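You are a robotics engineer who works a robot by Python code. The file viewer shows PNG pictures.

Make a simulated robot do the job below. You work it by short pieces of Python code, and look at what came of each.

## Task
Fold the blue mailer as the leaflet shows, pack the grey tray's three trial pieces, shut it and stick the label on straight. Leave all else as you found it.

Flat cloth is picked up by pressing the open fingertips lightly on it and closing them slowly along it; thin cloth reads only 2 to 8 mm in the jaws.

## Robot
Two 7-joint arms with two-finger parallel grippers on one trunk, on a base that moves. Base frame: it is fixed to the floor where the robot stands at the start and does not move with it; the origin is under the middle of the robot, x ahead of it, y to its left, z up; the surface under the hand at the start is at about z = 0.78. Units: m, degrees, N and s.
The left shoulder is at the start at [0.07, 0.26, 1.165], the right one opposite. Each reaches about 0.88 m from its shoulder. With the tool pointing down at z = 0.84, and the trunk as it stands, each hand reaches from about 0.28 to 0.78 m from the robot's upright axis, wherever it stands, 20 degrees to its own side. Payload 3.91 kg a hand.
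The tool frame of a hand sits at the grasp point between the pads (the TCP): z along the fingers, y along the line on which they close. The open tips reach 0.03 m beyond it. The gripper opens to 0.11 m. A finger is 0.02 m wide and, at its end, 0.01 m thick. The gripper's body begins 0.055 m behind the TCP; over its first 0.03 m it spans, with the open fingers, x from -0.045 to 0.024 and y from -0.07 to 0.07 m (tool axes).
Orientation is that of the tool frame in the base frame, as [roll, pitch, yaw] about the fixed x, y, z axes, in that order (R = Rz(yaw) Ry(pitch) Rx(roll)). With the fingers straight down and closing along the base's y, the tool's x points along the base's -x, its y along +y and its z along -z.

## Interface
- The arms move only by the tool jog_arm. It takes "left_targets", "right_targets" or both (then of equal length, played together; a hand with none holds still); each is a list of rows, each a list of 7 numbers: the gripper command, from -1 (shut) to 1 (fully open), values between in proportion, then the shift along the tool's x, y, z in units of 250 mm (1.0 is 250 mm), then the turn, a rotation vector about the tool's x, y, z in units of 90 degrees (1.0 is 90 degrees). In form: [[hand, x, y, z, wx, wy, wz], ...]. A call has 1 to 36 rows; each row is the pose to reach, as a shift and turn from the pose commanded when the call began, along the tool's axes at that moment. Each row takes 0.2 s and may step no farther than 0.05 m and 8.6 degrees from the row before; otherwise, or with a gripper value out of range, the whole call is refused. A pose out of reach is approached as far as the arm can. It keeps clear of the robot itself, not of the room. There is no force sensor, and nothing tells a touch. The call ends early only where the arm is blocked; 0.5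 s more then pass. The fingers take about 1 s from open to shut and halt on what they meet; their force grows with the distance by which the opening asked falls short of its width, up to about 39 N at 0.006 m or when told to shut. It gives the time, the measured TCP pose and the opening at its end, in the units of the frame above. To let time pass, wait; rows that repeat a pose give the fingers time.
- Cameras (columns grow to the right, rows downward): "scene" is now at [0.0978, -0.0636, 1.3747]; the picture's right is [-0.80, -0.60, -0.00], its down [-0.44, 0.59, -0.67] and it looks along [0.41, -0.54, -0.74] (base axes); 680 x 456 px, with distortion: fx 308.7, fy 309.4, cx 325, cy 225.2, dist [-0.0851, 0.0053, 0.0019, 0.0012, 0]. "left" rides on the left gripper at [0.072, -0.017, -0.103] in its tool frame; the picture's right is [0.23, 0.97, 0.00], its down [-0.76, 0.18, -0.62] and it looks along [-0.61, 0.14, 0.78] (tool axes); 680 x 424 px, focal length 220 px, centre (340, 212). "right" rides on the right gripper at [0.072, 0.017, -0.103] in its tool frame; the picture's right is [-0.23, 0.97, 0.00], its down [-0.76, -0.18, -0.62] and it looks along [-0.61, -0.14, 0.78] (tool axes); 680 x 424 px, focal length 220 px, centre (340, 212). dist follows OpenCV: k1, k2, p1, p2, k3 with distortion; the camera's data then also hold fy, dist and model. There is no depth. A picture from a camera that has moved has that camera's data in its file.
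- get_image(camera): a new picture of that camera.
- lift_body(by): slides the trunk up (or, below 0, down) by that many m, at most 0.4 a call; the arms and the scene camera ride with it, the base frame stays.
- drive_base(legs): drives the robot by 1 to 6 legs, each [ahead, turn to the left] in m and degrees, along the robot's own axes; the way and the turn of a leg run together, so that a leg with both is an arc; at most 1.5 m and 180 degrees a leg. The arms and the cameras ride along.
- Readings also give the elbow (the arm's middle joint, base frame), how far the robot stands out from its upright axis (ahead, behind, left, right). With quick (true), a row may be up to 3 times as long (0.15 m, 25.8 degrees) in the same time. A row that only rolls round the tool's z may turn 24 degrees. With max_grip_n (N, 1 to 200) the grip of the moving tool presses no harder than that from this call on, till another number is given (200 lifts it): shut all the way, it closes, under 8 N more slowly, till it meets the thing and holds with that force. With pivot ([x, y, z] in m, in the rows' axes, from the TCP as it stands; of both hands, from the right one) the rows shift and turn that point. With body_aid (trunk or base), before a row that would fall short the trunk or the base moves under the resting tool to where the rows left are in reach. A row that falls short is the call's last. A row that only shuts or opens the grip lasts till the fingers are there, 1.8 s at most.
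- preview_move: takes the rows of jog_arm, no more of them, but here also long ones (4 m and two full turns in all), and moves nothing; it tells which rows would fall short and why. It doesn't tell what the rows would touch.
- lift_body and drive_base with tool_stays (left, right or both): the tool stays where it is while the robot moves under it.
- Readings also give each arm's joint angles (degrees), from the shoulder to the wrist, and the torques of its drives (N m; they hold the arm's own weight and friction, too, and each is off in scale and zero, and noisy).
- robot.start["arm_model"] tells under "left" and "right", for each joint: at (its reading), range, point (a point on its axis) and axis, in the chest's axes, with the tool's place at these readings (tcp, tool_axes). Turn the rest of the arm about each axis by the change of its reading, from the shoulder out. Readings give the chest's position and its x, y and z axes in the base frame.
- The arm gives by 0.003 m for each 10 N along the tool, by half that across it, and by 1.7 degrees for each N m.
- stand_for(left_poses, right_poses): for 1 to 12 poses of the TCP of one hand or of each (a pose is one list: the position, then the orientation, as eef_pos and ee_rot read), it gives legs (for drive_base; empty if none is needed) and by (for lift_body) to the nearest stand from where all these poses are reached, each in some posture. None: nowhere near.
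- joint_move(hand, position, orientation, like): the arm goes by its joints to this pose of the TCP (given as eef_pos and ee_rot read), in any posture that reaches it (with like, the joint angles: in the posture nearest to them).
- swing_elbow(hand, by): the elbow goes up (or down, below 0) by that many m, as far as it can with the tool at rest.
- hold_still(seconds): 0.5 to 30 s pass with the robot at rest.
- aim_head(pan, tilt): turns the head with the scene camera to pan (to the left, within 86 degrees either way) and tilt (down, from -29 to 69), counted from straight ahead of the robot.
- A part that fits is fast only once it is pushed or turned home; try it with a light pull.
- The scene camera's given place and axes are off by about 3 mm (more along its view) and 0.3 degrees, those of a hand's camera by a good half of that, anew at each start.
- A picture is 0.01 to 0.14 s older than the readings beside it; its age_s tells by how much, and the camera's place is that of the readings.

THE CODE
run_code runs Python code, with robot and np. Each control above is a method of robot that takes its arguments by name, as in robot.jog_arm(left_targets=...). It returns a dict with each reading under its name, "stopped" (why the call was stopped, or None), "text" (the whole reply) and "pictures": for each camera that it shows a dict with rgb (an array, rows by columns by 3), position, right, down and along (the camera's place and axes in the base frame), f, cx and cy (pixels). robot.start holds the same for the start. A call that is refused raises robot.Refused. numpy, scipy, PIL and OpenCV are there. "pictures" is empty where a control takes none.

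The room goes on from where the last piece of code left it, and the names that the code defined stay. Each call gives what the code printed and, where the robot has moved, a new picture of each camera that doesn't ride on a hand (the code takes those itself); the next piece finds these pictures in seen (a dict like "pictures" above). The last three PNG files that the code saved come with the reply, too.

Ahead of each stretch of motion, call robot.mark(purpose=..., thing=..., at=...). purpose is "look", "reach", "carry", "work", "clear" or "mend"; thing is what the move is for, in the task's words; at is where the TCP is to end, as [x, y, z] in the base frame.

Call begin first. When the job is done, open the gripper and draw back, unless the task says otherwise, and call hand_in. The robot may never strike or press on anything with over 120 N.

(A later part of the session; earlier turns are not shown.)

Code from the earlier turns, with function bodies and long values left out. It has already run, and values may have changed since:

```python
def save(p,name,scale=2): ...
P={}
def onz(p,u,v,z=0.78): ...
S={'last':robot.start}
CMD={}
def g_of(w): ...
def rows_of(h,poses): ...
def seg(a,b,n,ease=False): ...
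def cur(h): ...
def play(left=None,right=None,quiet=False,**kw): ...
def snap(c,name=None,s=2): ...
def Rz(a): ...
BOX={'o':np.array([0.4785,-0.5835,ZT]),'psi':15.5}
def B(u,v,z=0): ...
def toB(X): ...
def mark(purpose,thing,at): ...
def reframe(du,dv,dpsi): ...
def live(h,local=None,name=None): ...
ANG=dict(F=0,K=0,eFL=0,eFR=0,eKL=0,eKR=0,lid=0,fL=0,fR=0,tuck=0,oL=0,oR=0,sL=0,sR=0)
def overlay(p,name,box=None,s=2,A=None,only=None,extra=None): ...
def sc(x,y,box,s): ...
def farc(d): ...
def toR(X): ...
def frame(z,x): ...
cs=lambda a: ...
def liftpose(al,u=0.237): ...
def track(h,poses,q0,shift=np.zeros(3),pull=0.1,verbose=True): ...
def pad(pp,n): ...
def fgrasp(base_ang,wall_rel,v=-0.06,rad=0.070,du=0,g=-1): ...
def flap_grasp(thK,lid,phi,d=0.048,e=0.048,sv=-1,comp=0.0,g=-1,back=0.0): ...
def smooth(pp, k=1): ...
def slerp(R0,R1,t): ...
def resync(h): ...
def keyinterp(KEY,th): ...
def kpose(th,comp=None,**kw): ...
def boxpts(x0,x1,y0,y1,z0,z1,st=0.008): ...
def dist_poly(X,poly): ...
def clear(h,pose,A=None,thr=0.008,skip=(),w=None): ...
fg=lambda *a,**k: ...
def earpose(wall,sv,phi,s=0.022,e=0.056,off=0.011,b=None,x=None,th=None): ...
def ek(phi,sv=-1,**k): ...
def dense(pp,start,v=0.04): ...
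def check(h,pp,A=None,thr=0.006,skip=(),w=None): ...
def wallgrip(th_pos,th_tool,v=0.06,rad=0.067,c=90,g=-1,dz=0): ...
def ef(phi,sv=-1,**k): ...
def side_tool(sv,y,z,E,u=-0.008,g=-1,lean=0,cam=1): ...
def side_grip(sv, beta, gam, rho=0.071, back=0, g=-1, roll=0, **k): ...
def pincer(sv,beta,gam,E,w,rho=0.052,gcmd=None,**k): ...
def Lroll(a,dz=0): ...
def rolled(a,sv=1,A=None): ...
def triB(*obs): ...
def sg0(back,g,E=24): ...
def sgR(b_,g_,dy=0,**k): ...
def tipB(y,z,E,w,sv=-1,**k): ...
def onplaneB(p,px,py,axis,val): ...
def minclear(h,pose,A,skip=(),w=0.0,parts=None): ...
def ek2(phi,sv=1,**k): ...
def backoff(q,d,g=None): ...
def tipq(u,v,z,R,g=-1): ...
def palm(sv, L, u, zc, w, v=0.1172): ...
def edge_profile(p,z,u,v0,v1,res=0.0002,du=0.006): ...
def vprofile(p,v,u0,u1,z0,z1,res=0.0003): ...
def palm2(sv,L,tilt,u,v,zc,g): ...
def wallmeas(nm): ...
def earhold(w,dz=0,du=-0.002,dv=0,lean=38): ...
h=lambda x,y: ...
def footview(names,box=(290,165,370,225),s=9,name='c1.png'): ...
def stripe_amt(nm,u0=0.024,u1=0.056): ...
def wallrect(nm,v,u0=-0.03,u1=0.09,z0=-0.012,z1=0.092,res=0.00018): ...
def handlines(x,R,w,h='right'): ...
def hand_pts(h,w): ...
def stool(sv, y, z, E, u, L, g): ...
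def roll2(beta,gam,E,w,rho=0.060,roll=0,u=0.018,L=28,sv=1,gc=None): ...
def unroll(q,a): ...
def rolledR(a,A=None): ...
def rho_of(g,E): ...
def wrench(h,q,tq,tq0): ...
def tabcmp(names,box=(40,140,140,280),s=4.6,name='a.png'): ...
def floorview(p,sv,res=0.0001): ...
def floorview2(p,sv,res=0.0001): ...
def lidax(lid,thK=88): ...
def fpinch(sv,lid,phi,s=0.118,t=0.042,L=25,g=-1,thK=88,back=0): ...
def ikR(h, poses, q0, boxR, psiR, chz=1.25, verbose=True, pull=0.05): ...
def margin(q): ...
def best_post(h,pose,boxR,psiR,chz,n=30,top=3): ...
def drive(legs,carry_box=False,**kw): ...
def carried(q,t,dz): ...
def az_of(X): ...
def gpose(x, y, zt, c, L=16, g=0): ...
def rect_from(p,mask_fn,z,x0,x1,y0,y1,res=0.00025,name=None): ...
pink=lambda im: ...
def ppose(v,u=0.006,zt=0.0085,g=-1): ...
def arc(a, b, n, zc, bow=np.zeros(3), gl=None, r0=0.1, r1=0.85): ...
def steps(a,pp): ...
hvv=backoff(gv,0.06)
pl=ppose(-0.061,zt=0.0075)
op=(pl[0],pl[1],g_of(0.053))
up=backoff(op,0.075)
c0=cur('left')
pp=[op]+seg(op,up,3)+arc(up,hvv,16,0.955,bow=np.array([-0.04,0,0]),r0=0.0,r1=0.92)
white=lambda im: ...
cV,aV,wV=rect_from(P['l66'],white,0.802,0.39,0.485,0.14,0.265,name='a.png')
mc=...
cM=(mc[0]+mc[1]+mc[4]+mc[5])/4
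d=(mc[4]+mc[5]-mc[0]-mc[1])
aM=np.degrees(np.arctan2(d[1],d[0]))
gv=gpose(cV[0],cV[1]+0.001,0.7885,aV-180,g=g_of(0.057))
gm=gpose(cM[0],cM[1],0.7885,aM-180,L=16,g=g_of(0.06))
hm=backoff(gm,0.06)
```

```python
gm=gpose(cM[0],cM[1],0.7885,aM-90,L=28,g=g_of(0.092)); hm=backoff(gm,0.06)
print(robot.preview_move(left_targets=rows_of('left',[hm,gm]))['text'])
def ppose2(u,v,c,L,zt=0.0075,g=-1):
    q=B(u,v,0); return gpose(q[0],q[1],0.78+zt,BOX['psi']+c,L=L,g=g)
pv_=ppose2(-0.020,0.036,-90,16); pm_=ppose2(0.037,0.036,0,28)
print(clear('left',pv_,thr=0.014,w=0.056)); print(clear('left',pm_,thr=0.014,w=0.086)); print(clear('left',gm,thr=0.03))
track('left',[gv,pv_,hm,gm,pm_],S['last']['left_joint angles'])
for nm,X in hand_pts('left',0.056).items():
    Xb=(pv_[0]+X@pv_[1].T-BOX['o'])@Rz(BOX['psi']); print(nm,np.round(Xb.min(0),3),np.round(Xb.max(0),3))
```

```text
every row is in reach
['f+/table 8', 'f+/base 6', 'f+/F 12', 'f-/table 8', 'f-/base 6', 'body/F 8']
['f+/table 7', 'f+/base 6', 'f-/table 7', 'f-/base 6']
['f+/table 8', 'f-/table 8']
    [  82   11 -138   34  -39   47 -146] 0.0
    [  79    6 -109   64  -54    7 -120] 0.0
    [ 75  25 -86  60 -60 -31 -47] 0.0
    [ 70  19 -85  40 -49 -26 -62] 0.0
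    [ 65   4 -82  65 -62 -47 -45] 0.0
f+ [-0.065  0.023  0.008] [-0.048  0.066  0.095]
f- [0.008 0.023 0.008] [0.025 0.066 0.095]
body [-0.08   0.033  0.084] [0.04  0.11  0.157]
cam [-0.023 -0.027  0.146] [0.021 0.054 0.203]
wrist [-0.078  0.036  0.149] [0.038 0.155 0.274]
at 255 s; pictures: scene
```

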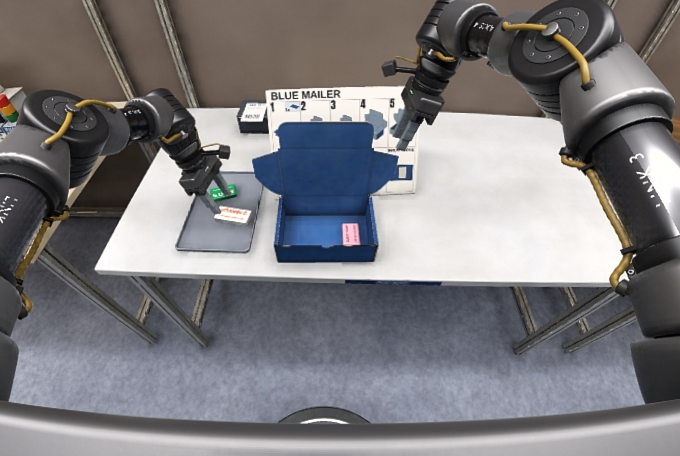

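```python
pv_=ppose2(-0.018,0.036,-90,16)
c0=cur('left')
mark('reach','vitamin C box in the grey tray',gv[0])
r=play(left=seg(c0,gv,4,True)+[(gv[0],gv[1],-1)],quiet=True); print(r['left_width'],r['stopped'])
P['l67']=snap('left')
if 0.040<r['left_width']<0.047 and not r['stopped']:
    c0=cur('left'); hv=backoff(pv_,0.07)
    pp=arc(c0,hv,11,0.965,bow=np.array([-0.03,0.0,0]))
    print(steps(c0,pp)); print(np.round([toB(q[0]+0.03*q[1][:,2]) for q in pp],3).T)
    check('left',pp,thr=0.015,w=0.045)
save(P['l67'],'a.png')
```

```text
0.0435 None
(np.float64(0.034), np.float64(1.7))
[[ 0.062  0.054  0.044  0.032  0.019  0.005 -0.007 -0.016 -0.022 -0.022
  -0.018]
 [ 0.253  0.246  0.233  0.215  0.19   0.161  0.131  0.102  0.076  0.059
   0.052]
 [ 0.03   0.053  0.076  0.098  0.116  0.127  0.13   0.126  0.113  0.095
   0.078]]
  row 0 ['cam/fL 11']
  row 1 ['cam/fL 7']
at 257 s; pictures: scene, a.png
```

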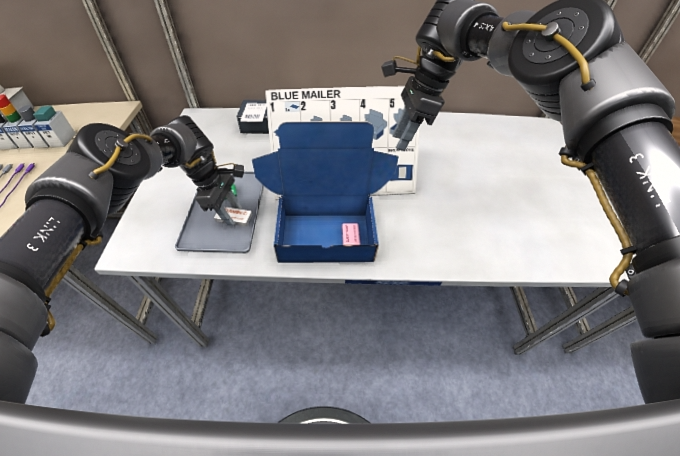

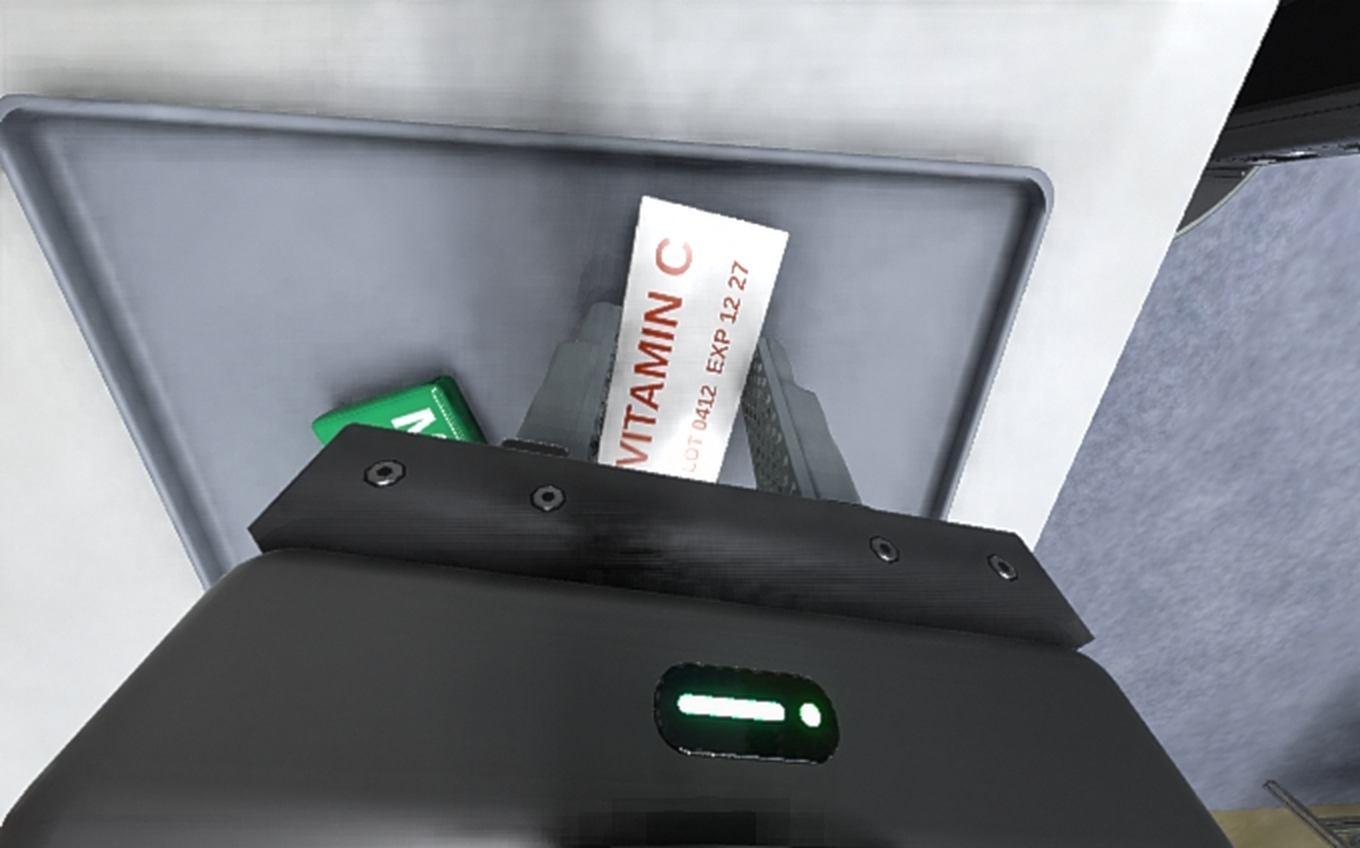

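```python
c0=cur('left'); hv=(pv_[0]+[0,0.004,0.07],pv_[1],-1)
l1=(c0[0]+[-0.016,0.006,0.024],c0[1],-1)
pp=[l1]+arc(l1,hv,10,0.965,bow=np.array([-0.03,0.0,0]))
pp=smooth(pp+seg(hv,pv_,4,True),1)
print(steps(c0,pp)); print(np.round([toB(q[0]+0.03*q[1][:,2]) for q in pp],3).T)
check('left',pp[:-3],thr=0.015,w=0.045)
ok=min(minclear('left',q,None,w=0.045,parts=('cam','wrist'))[0] for q in pp); print(ok)
op=(pv_[0],pv_[1],g_of(0.054)); up=(op[0]+[0,0.004,0.075],op[1],op[2])
p2=[op]+seg(op,up,3)+arc(up,hm,17,0.95,bow=np.array([-0.035,0.03,0]),r0=0.0,r1=0.97)
print(steps(op,p2)); print(np.round([toB(q[0]+0.03*q[1][:,2]) for q in p2],3).T)
check('left',p2[3:],thr=0.02)
```

```text
(np.float64(0.036), np.float64(1.9))
[[ 0.051  0.044  0.035  0.024  0.011 -0.    -0.011 -0.018 -0.022 -0.022
  -0.019 -0.018 -0.018 -0.018 -0.018]
 [ 0.262  0.255  0.244  0.224  0.197  0.165  0.131  0.098  0.069  0.049
   0.039  0.036  0.035  0.034  0.033]
 [ 0.035  0.056  0.079  0.1    0.117  0.127  0.131  0.127  0.116  0.099
   0.081  0.064  0.045  0.026  0.01 ]]
0.021846528684110852
(np.float64(0.025), np.float64(7.8))
[[-0.018 -0.018 -0.018 -0.018 -0.02  -0.019 -0.016 -0.011 -0.004  0.005
   0.015  0.027  0.039  0.051  0.064  0.077  0.09   0.102  0.113  0.122
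   0.129]
 [ 0.033  0.034  0.036  0.037  0.046  0.059  0.074  0.092  0.112  0.132
   0.153  0.175  0.196  0.217  0.236  0.254  0.27   0.283  0.292  0.297
   0.297]
 [ 0.01   0.035  0.06   0.085  0.094  0.102  0.109  0.115  0.12   0.123
   0.125  0.126  0.125  0.123  0.119  0.114  0.107  0.098  0.088  0.077
   0.066]]
at 257 s; pictures: none, as the robot has not moved
```

```python
mark('carry','vitamin C box into the mailer',pv_[0])
r=play(left=pp,quiet=True)
x,R=live('left',[0,0,0.03],name='l68')
if not r['stopped']:
    mark('reach','mints tin in the grey tray',gm[0])
    r=play(left=p2)
    x,R=live('left',[0,0,0.03],name='l69')
    green=lambda im:(im[...,1]-im[...,0]>35)
    cM2,aM2,wM=rect_from(P['l69'],green,0.800,0.47,0.575,0.19,0.30,name='a.png')
```

```text
live left tcp [-16.7  42.3  37.4] err [ 1.3  1.  -1.7] [ 0.3  0.3 -0.2] ('pt', array([-16.8,  34.2,   8.5]))
t 266.2 stopped None
  left [0.4843, 0.2308, 0.8721] [180.0, -27.7, 17.6] w 0.0916 err mm [ 0.6 -1.4 -0.6] deg [-0.1  0.3 -0. ]
     q [82.3, 23.7, -105.3, 61.6, -54.4, -20.6, -36.3] tq [31.94, 0.56, 7.44, -0.66, 0.45, -0.43, 0.11] elb [0.1915, 0.3266, 1.1938]
  right [0.4727, -0.2332, 1.0464] [-175.9, -15.3, 90.3] w 0.04 err mm [ 0.1 -0.9 -2.5] deg [-0.1 -0.  -0. ]
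     q [105.1, 2.8, -143.9, 39.6, -47.6, 62.9, -125.5] tq [33.34, 0.05, 2.7, -6.32, 0.33, 0.09, -0.04] elb [0.2109, -0.3195, 1.322]
  base [-0.2332, -0.0645, 0.4] chest [-0.2323, -0.0642, 1.2481] out [0.773, 0.284, 0.464, 0.339]
  live left tcp [115.1 292.7  93.2] err [-0.8 -0.2  0.6] [-0.1  0.2 -0.1] ('pt', array([128.5, 296.6,  66.7]))
centre [0.5277 0.2467] size [0.0732 0.0469] az 108.3
at 266 s; pictures: scene, l68.png, l69.png, a.png
```

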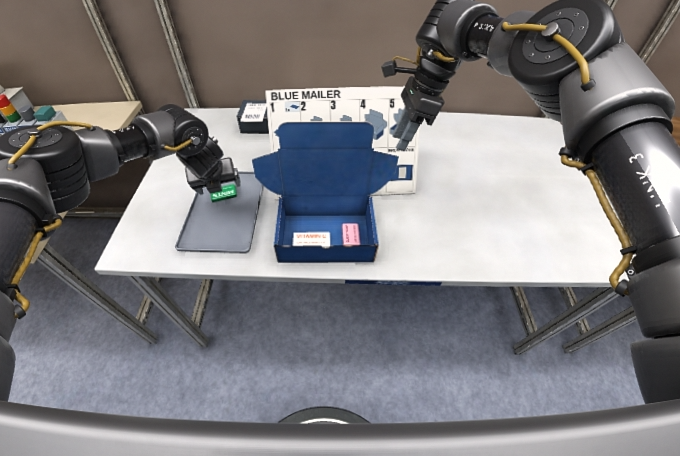

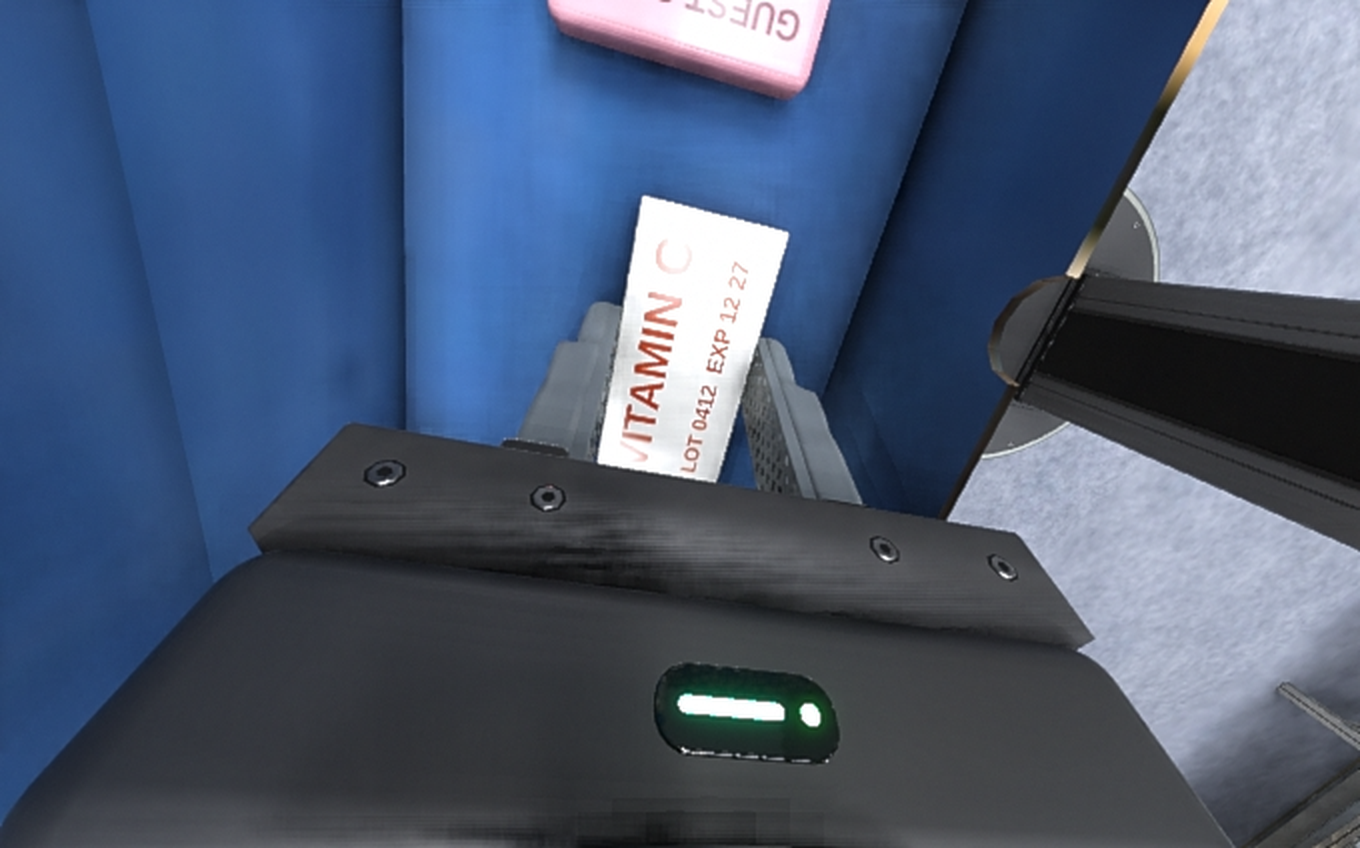

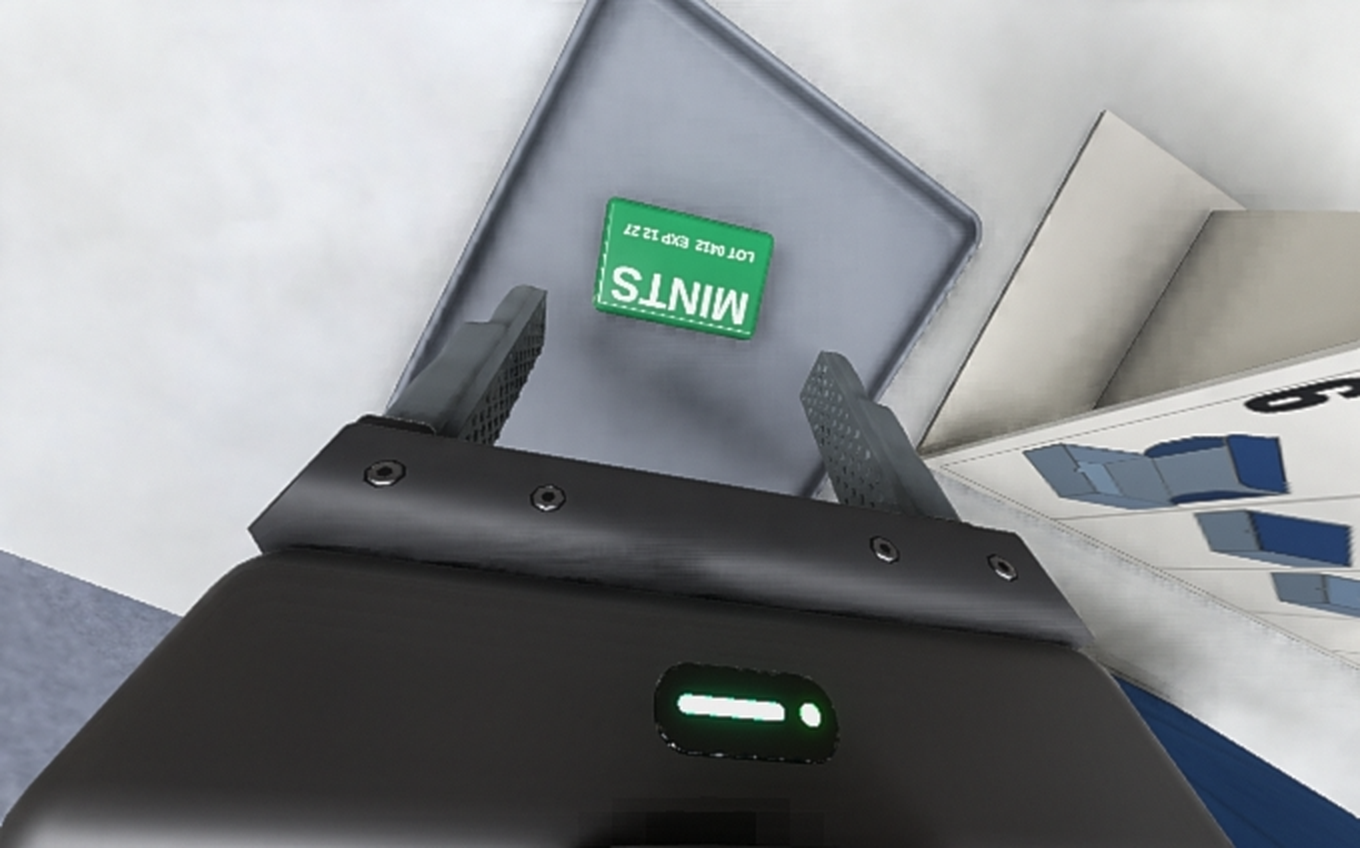

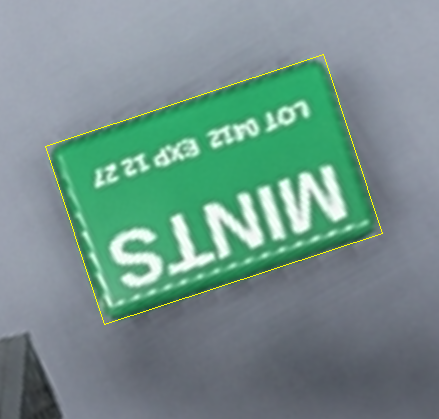

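```python
gm=gpose(0.5245,0.2457,0.788,aM2-90,L=28,g=g_of(0.088))
c0=cur('left')
mark('reach','mints tin in the grey tray',gm[0])
r=play(left=seg(c0,gm,4,True)+[(gm[0],gm[1],-1)]); 
x,R=live('left',[0,0,0.03],name='l70')
cM3,aM3,wM=rect_from(P['l70'],green,0.800,0.47,0.575,0.19,0.30,name='a.png')
print('mints rel. tip (tool-horizontal):',np.round(Rz(-(aM2-90))@(np.r_[cM3,0]-(x+0.03*R[:,2]))*1000,1))
c0=cur('left'); hv=(pm_[0]+[-0.012,0,0.075],pm_[1],-1)
pp=smooth(arc(c0,hv,14,0.96,bow=np.array([-0.05,0.025,0]))+seg(hv,pm_,4,True),1)
print(steps(c0,pp)); print(np.round([toB(q[0]+0.03*q[1][:,2]) for q in pp],3).T)
check('left',pp,thr=0.018,w=0.074,skip=('base',))
```

```text
t 268.4 stopped None
  left [0.513, 0.2413, 0.8195] [-179.9, -27.7, 18.1] w 0.074 err mm [-1.  -0.9  0.3] deg [-0.   0.3 -0.1]
     q [76.1, 15.7, -107.7, 39.5, -46.2, -12.2, -45.9] tq [33.46, 1.38, 6.02, -0.98, 0.46, -0.41, 0.1] elb [0.1921, 0.2756, 1.1497]
  right [0.4727, -0.2332, 1.0464] [-175.9, -15.3, 90.3] w 0.04 err mm [ 0.1 -0.9 -2.5] deg [-0.1 -0.  -0. ]
     q [105.1, 2.8, -143.9, 39.6, -47.6, 62.9, -125.5] tq [33.61, 0.06, 2.41, -6.21, 0.35, 0.04, -0.1] elb [0.2109, -0.3195, 1.322]
  base [-0.2332, -0.0645, 0.4] chest [-0.2323, -0.0643, 1.2481] out [0.784, 0.284, 0.41, 0.339]
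  live left tcp [146.  302.1  39.7] err [-0.3 -0.2  0.5] [-0.2  0.4 -0.2] ('pt', array([159.3, 306. ,  13.1]))
centre [0.5293 0.2471] size [0.0727 0.0461] az 108.4
mints rel. tip (tool-horizontal): [   2.6    0.  -793.1]
(np.float64(0.032), np.float64(1.9))
[[0.152 0.141 0.128 0.113 0.097 0.081 0.065 0.051 0.039 0.03  0.023 0.021
  0.023 0.027 0.031 0.034 0.037 0.04 ]
 [0.306 0.301 0.291 0.277 0.257 0.233 0.206 0.177 0.147 0.119 0.092 0.068
  0.05  0.039 0.036 0.036 0.036 0.036]
 [0.029 0.049 0.069 0.087 0.103 0.115 0.124 0.128 0.129 0.126 0.12  0.111
  0.1   0.087 0.07  0.05  0.029 0.012]]
  row 5 ['f+/fL 4', 'body/fL 16']
  row 6 ['f+/fL 4']
  row 17 ['f+/table 7', 'f-/table 7']
at 268 s; pictures: scene, l70.png, a.png
```

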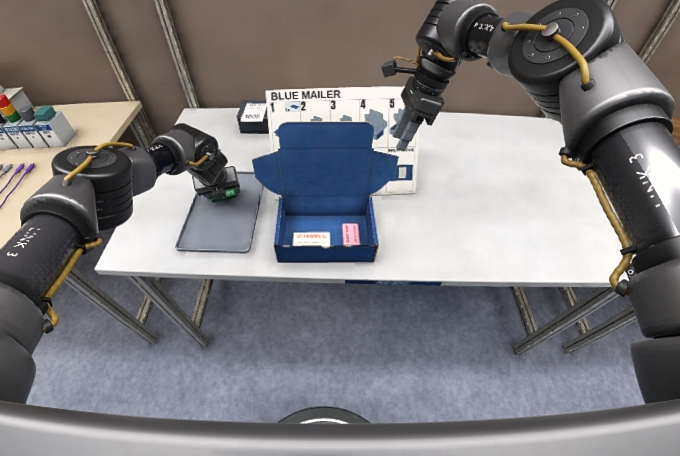

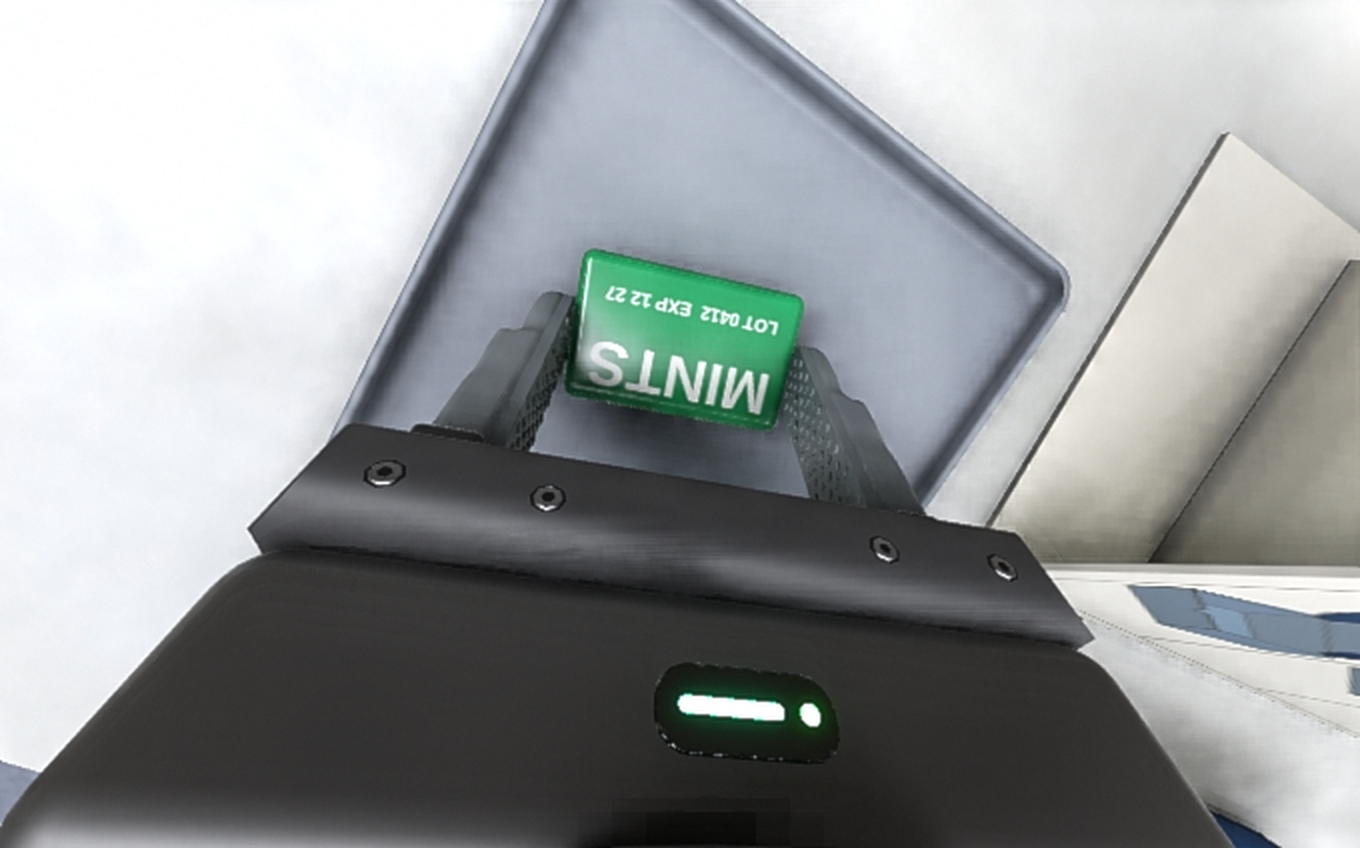

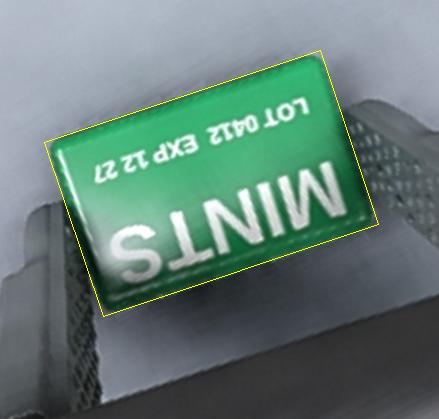

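```python
def bez(a,ctrl,b,n,r0=0.0,r1=1.0,ease=0.4):
    from math import comb
    Pn=np.array([a[0],*ctrl,b[0]]); m=len(Pn)-1; T=np.linspace(0,1,300)
    X=sum((comb(m,i)*T**i*(1-T)**(m-i))[:,None]*Pn[i] for i in range(m+1))
    s=np.r_[0,np.cumsum(np.linalg.norm(np.diff(X,axis=0),axis=1))]; s/=s[-1]; out=[]
    for i in range(1,n+1):
        t0=i/n; t=(1-ease)*t0+ease*(3*t0*t0-2*t0**3); k=np.clip((t0-r0)/(r1-r0),0,1)
        out.append((np.array([np.interp(t,s,X[:,j]) for j in range(3)]),slerp(a[1],b[1],k),a[2]+(b[2]-a[2])*k))
    return out
pm_=ppose2(0.034,0.036,0,28,zt=0.0075)
c0=cur('left'); hv=(pm_[0]+[-0.012,0,0.07],pm_[1],-1)
pp=smooth(bez(c0,[B(0.10,0.31,0.12),B(-0.06,0.29,0.16),B(-0.01,0.04,0.20)],hv,14,0.1,0.8)+seg(hv,pm_,4,True),1)
print(steps(c0,pp)); print(np.round([toB(q[0]+0.03*q[1][:,2]) for q in pp],3).T)
check('left',pp,thr=0.022,w=0.074,skip=('base',))
op=(pm_[0],pm_[1],g_of(0.085)); up=(op[0]+[-0.015,0.0,0.075],op[1],op[2])
hovL=fpinch(1,0,0,0.122,0.048,15,g_of(0.04),thK=86.5,back=0.075)
p2=[op]+seg(op,up,3)+bez(up,[B(-0.03,0.05,0.2),B(-0.03,0.18,0.30),B(0.05,0.185,0.30)],hovL,14,0.0,0.95)
print(steps(op,p2)); print(np.round([toB(q[0]+0.03*q[1][:,2]) for q in p2],3).T)
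check('left',p2[1:],thr=0.02)
```

```text
(np.float64(0.035), np.float64(1.7))
[[0.148 0.13  0.109 0.086 0.062 0.041 0.025 0.014 0.008 0.006 0.009 0.014
  0.019 0.024 0.028 0.031 0.034 0.037]
 [0.307 0.305 0.3   0.289 0.272 0.247 0.218 0.185 0.15  0.117 0.086 0.061
  0.045 0.038 0.036 0.036 0.036 0.036]
 [0.029 0.047 0.065 0.082 0.098 0.111 0.122 0.129 0.133 0.132 0.126 0.116
  0.1   0.083 0.066 0.047 0.028 0.012]]
  row 17 ['f+/table 7', 'f-/table 7', 'body/iL 20', 'cam/lid 22']
(np.float64(0.026), np.float64(6.9))
[[ 0.037  0.032  0.027  0.022  0.016  0.01   0.004 -0.001 -0.004 -0.005
  -0.003  0.002  0.012  0.026  0.045  0.063  0.079  0.091]
 [ 0.036  0.036  0.036  0.036  0.038  0.043  0.05   0.061  0.075  0.09
   0.107  0.125  0.142  0.156  0.166  0.171  0.171  0.17 ]
 [ 0.012  0.037  0.062  0.087  0.1    0.116  0.134  0.153  0.172  0.191
   0.21   0.227  0.242  0.252  0.257  0.255  0.249  0.242]]
  row 0 ['f-/iL 18']
  row 1 ['f-/iL 18']
at 268 s; pictures: none, as the robot has not moved
```

```python
mark('carry','mints tin into the mailer',pm_[0])
r=play(left=pp,quiet=True)
x,R=live('left',[0,0,0.03],name='l71')
if not r['stopped']:
    mark('reach',"lid's left side flap",fpinch(1,0,0,0.122,0.048,15)[0])
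    r=play(left=p2)
    x,R=live('left',[0,0,0.03],name='l72')
    xr,Rr=live('right',[0,0,0.03]); P['r72']=P['last_right']
    P['s72']=snap('scene')
    overlay(P['s72'],'a.png',(230,100,430,280),6)
```

```text
live left tcp [23.3 35.7 41.2] err [ 0.4 -0.3  2.5] [-0.2  0.3 -0. ] ('pt', array([37.2, 35.6, 14.6]))
t 277.3 stopped None
  left [0.4646, 0.1148, 1.0489] [176.0, -15.2, -88.2] w 0.04 err mm [ 1.4 -1.5 -2. ] deg [-0.2  0.4 -0.4]
     q [103.3, 1.9, -137.8, 34.9, -60.0, 60.1, -134.9] tq [34.33, 0.36, 2.7, -4.33, 0.16, 0.28, 0.19] elb [0.2094, 0.1918, 1.3142]
  right [0.4729, -0.2335, 1.0462] [-175.9, -15.3, 90.3] w 0.04 err mm [ 0.3 -1.2 -2.7] deg [-0.1 -0.  -0. ]
     q [105.0, 2.9, -143.9, 39.6, -47.6, 62.8, -125.6] tq [32.48, -0.16, 2.66, -6.57, 0.41, 0.07, -0.06] elb [0.2109, -0.3195, 1.322]
  base [-0.2333, -0.0645, 0.4] chest [-0.2327, -0.064, 1.2495] out [0.773, 0.284, 0.332, 0.339]
  live left tcp [ 95.1 177.3 269.8] err [ 2.1 -0.1 -1.2] [-0.1  0.3 -0.4] ('pt', array([ 93.1, 169.5, 240.9]))
  live right tcp [  94.9 -172.3  267.7] err [-0.2 -1.  -1.1] [ 0.1  0.  -0.1] ('pt', array([  92.9, -164.3,  238.9]))
at 277 s; pictures: scene, l71.png, l72.png, a.png
```

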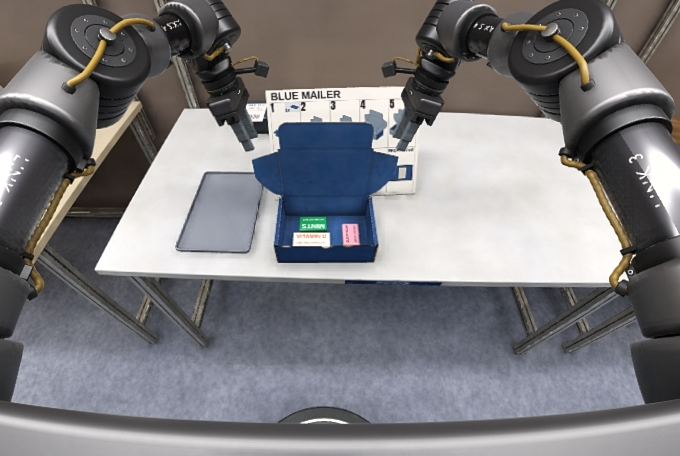

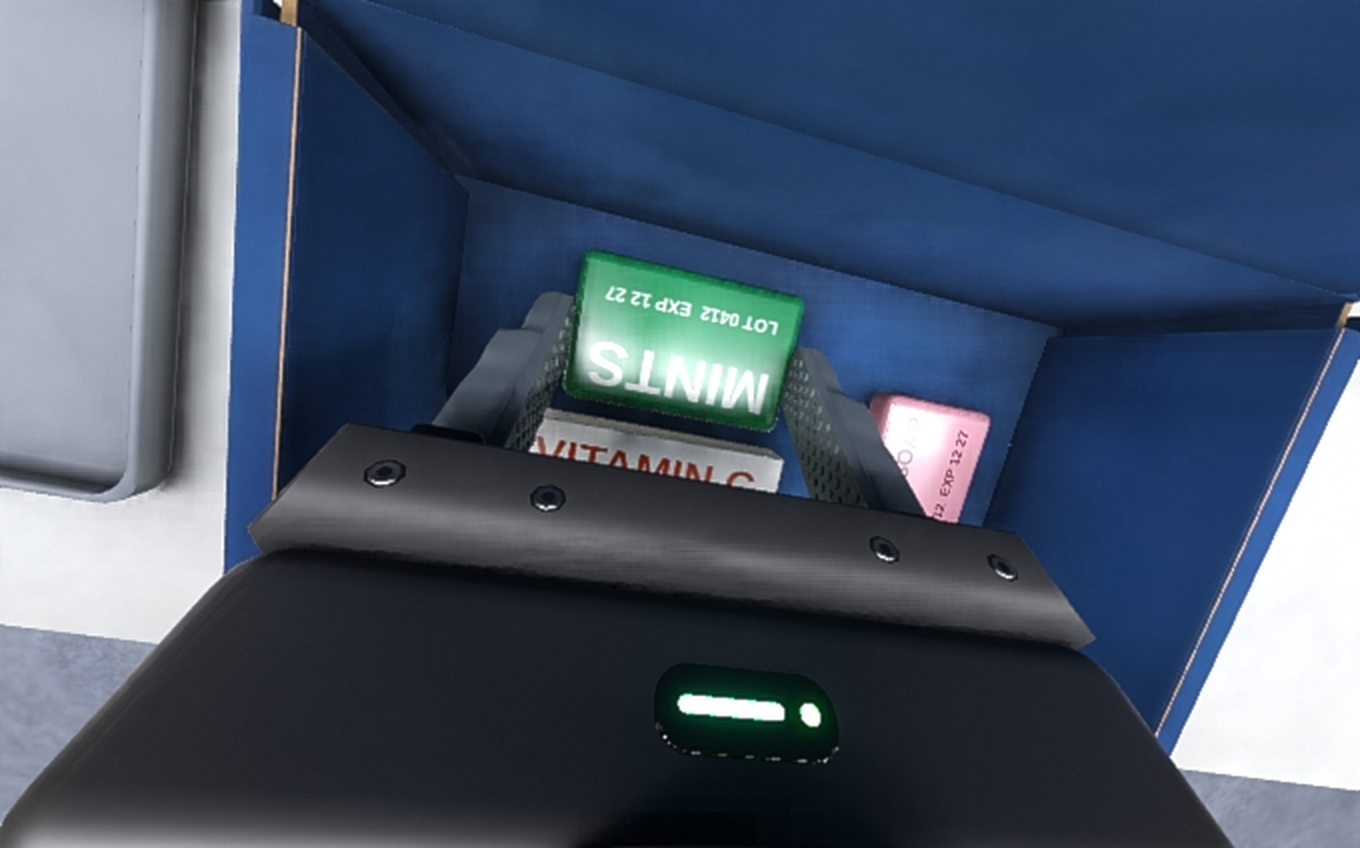

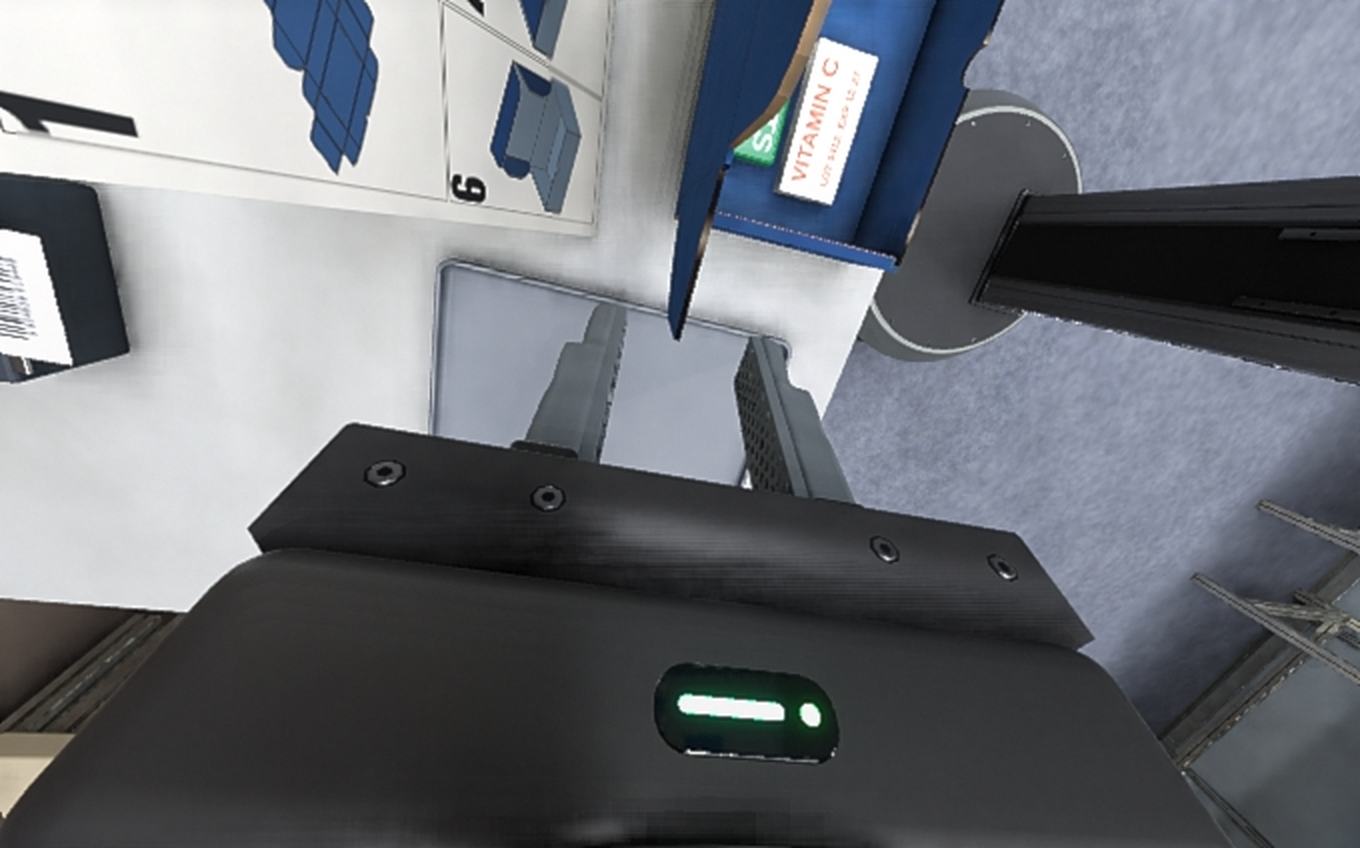

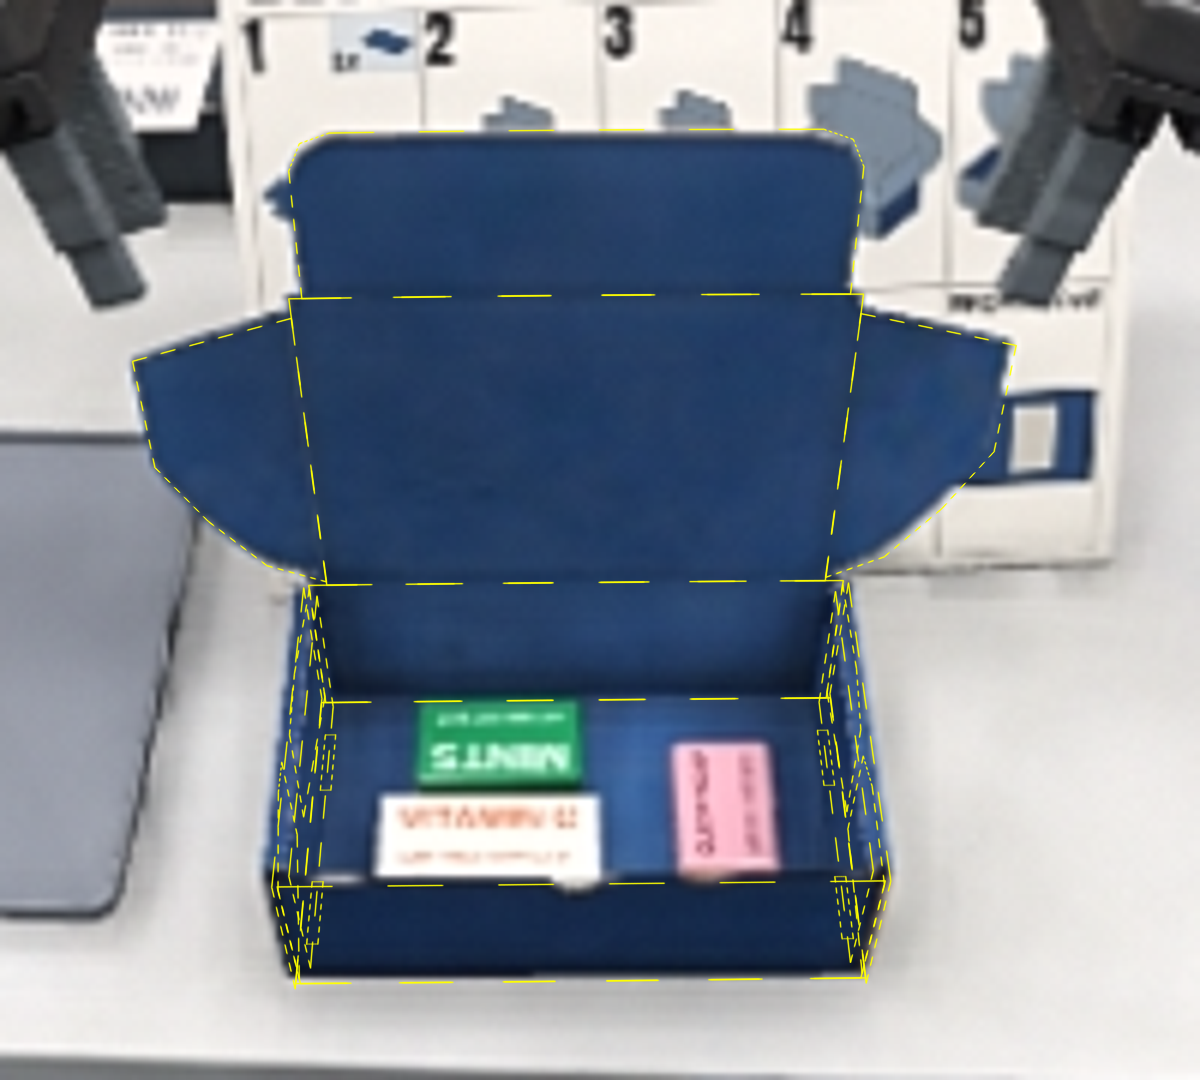

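```python
only=['lid','fL','fR','tuck','F','K','oL','oR']
overlay(P['l72'],'a.png',(310,0,520,190),6,only=only); overlay(P['r72'],'b.png',(170,0,380,190),6,only=only)
print(ANG,BOX)
```

```text
{'F': 88.5, 'K': 86.5, 'eFL': 85, 'eFR': 89, 'eKL': 87, 'eKR': 89, 'lid': 0, 'fL': 0, 'fR': np.float64(-4.8635743346904885), 'tuck': 0, 'oL': 90, 'oR': 90, 'sL': 180, 'sR': 180} {'o': array([ 0.3739791 , -0.06301404,  0.78      ]), 'psi': 1.2000000000000002}
at 277 s; pictures: a.png, b.png
```

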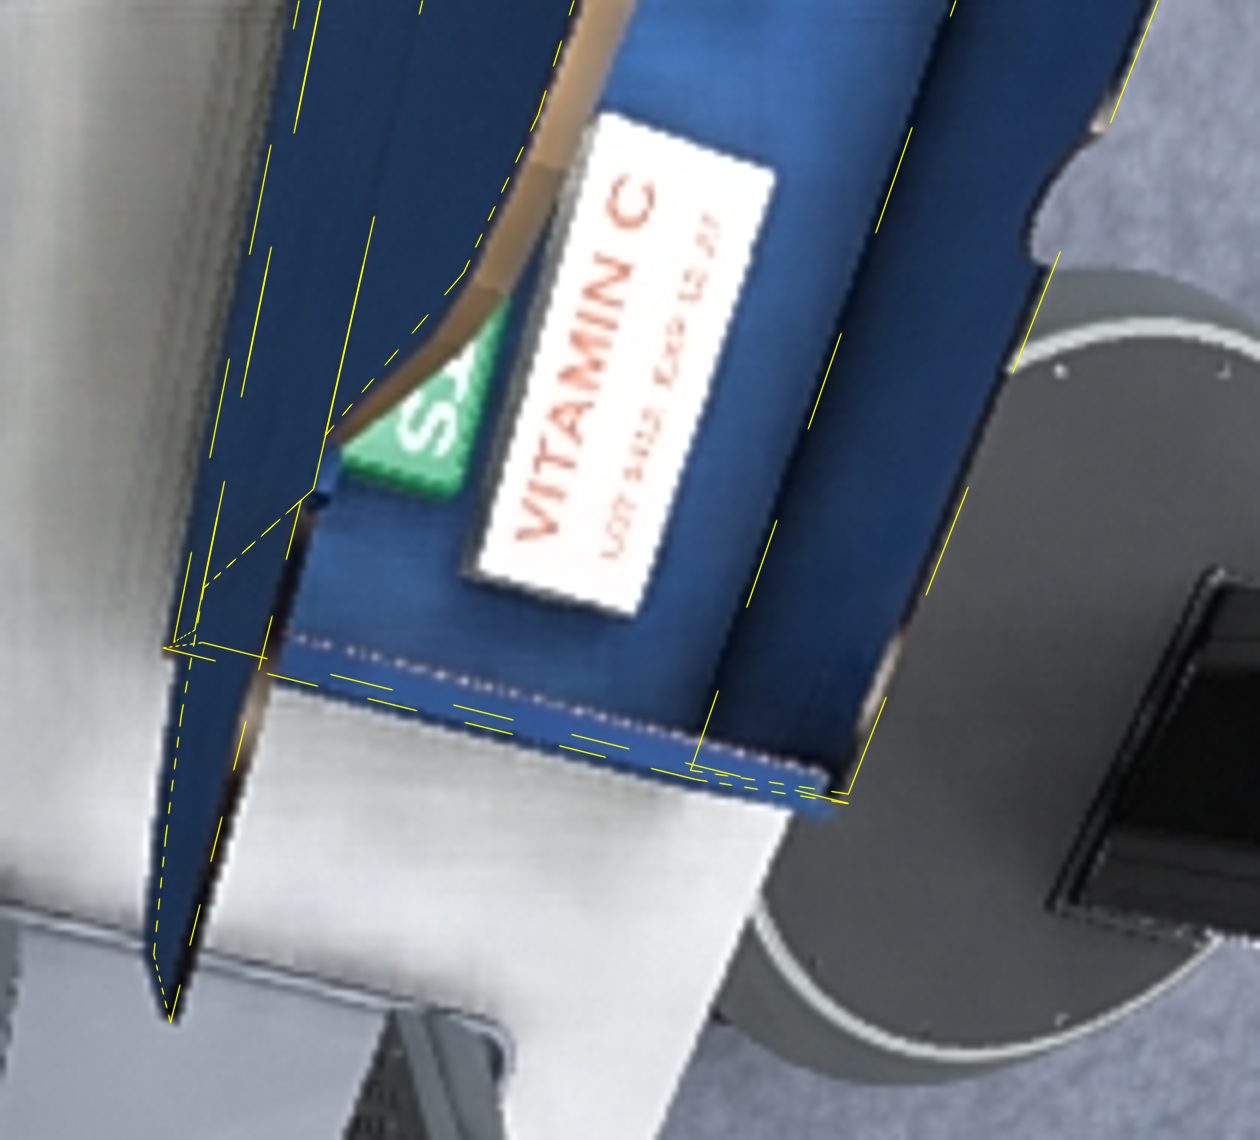

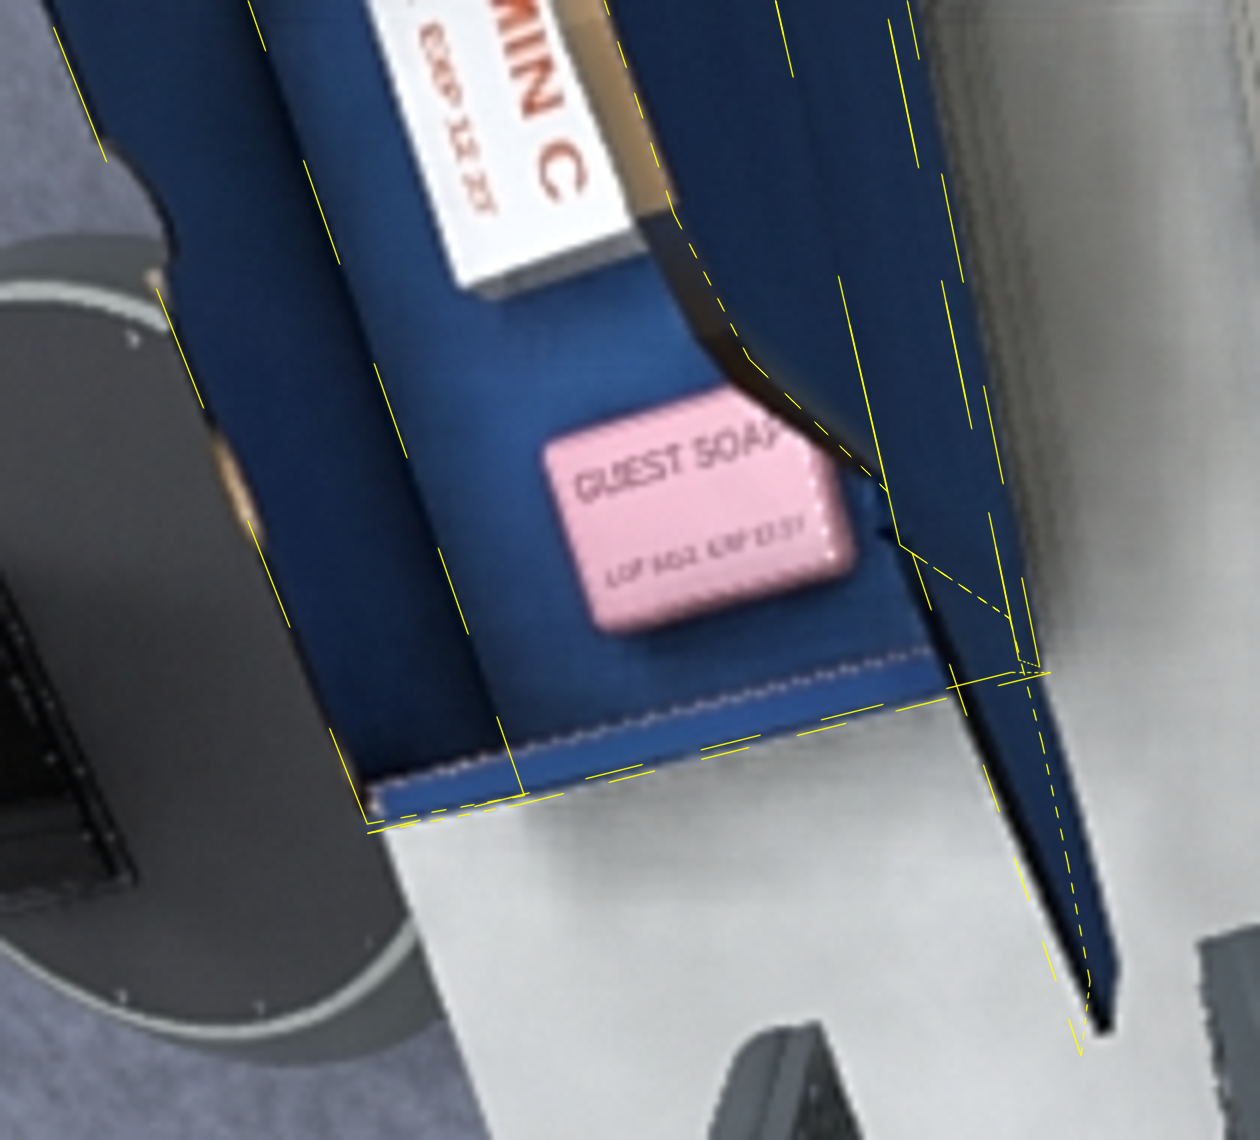

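```python
reframe(0,0.0015,0); ANG.update(F=90,fR=-7,lid=0.3)
SP,TP=0.120,0.049
def lidstate(al,thK): return dict(K=thK,lid=al+90-thK)
def fp(sv,al,phi,thK,L=15,g=-1,back=0): return fpinch(sv,al+90-thK,phi,SP,TP,L,g,thK,back)
al0=-3.2
gL=fp(1,al0,0,86.5,L=17,g=g_of(0.03)); gR=fp(-1,al0,-7,86.5,L=12,g=g_of(0.03))
keys=[]
for i in range(1,15):
    t=i/14; keys.append((al0+(12-al0)*max(0,(t-0.5)/0.5)**2,97*t,86.5+1.0*t))
for al in (17,23,29,34,38,42): keys.append((al,97,87.5+1.5*(al-12)/30))
FL=[fp(1,a,ph,k,L=17) for a,ph,k in keys]; FR=[fp(-1,a,ph-7*(1-ph/97),k,L=12) for a,ph,k in keys]
print(steps(gL,FL),steps(gR,FR))
for nm,F_,sd in (('left',FL,'fL'),('right',FR,'fR')):
    print(nm,[ (lambda m:(round(m[0]*1000),m[1]))(minclear(nm,q,{**lidstate(a,k),'fL':ph,'fR':ph},skip=('f+/'+sd,'f-/'+sd),w=0.003)) for q,(a,ph,k) in list(zip(F_,keys))[::3]+[(F_[-1],keys[-1])]])
for th in (30,36,42,48): print(th,minclear('left',FL[-1],{**lidstate(42,89),'fL':97,'fR':90,'tuck':th},skip=('f+/fL','f-/fL'),w=0.003))
print(robot.preview_move(left_targets=rows_of('left',[gL]+FL),right_targets=rows_of('right',[gR]+FR))['text'])
```

```text
(np.float64(0.014), np.float64(8.0)) (np.float64(0.014), np.float64(8.5))
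left [(20, 'cam/tuck'), (20, 'cam/tuck'), (20, 'cam/tuck'), (20, 'cam/tuck'), (19, 'cam/tuck'), (19, 'cam/tuck'), (19, 'cam/tuck'), (19, 'cam/tuck')]
right [(12, 'cam/tuck'), (13, 'cam/tuck'), (14, 'cam/tuck'), (14, 'cam/tuck'), (14, 'cam/tuck'), (14, 'cam/tuck'), (14, 'cam/tuck'), (14, 'cam/tuck')]
30 (np.float64(0.007088168275772624), 'body/tuck')
36 (np.float64(0.00010135372419630934), 'body/tuck')
42 (np.float64(0.00011431786489086391), 'body/tuck')
48 (np.float64(0.0002545747793247233), 'body/tuck')
every row is in reach
at 277 s; pictures: scene
```

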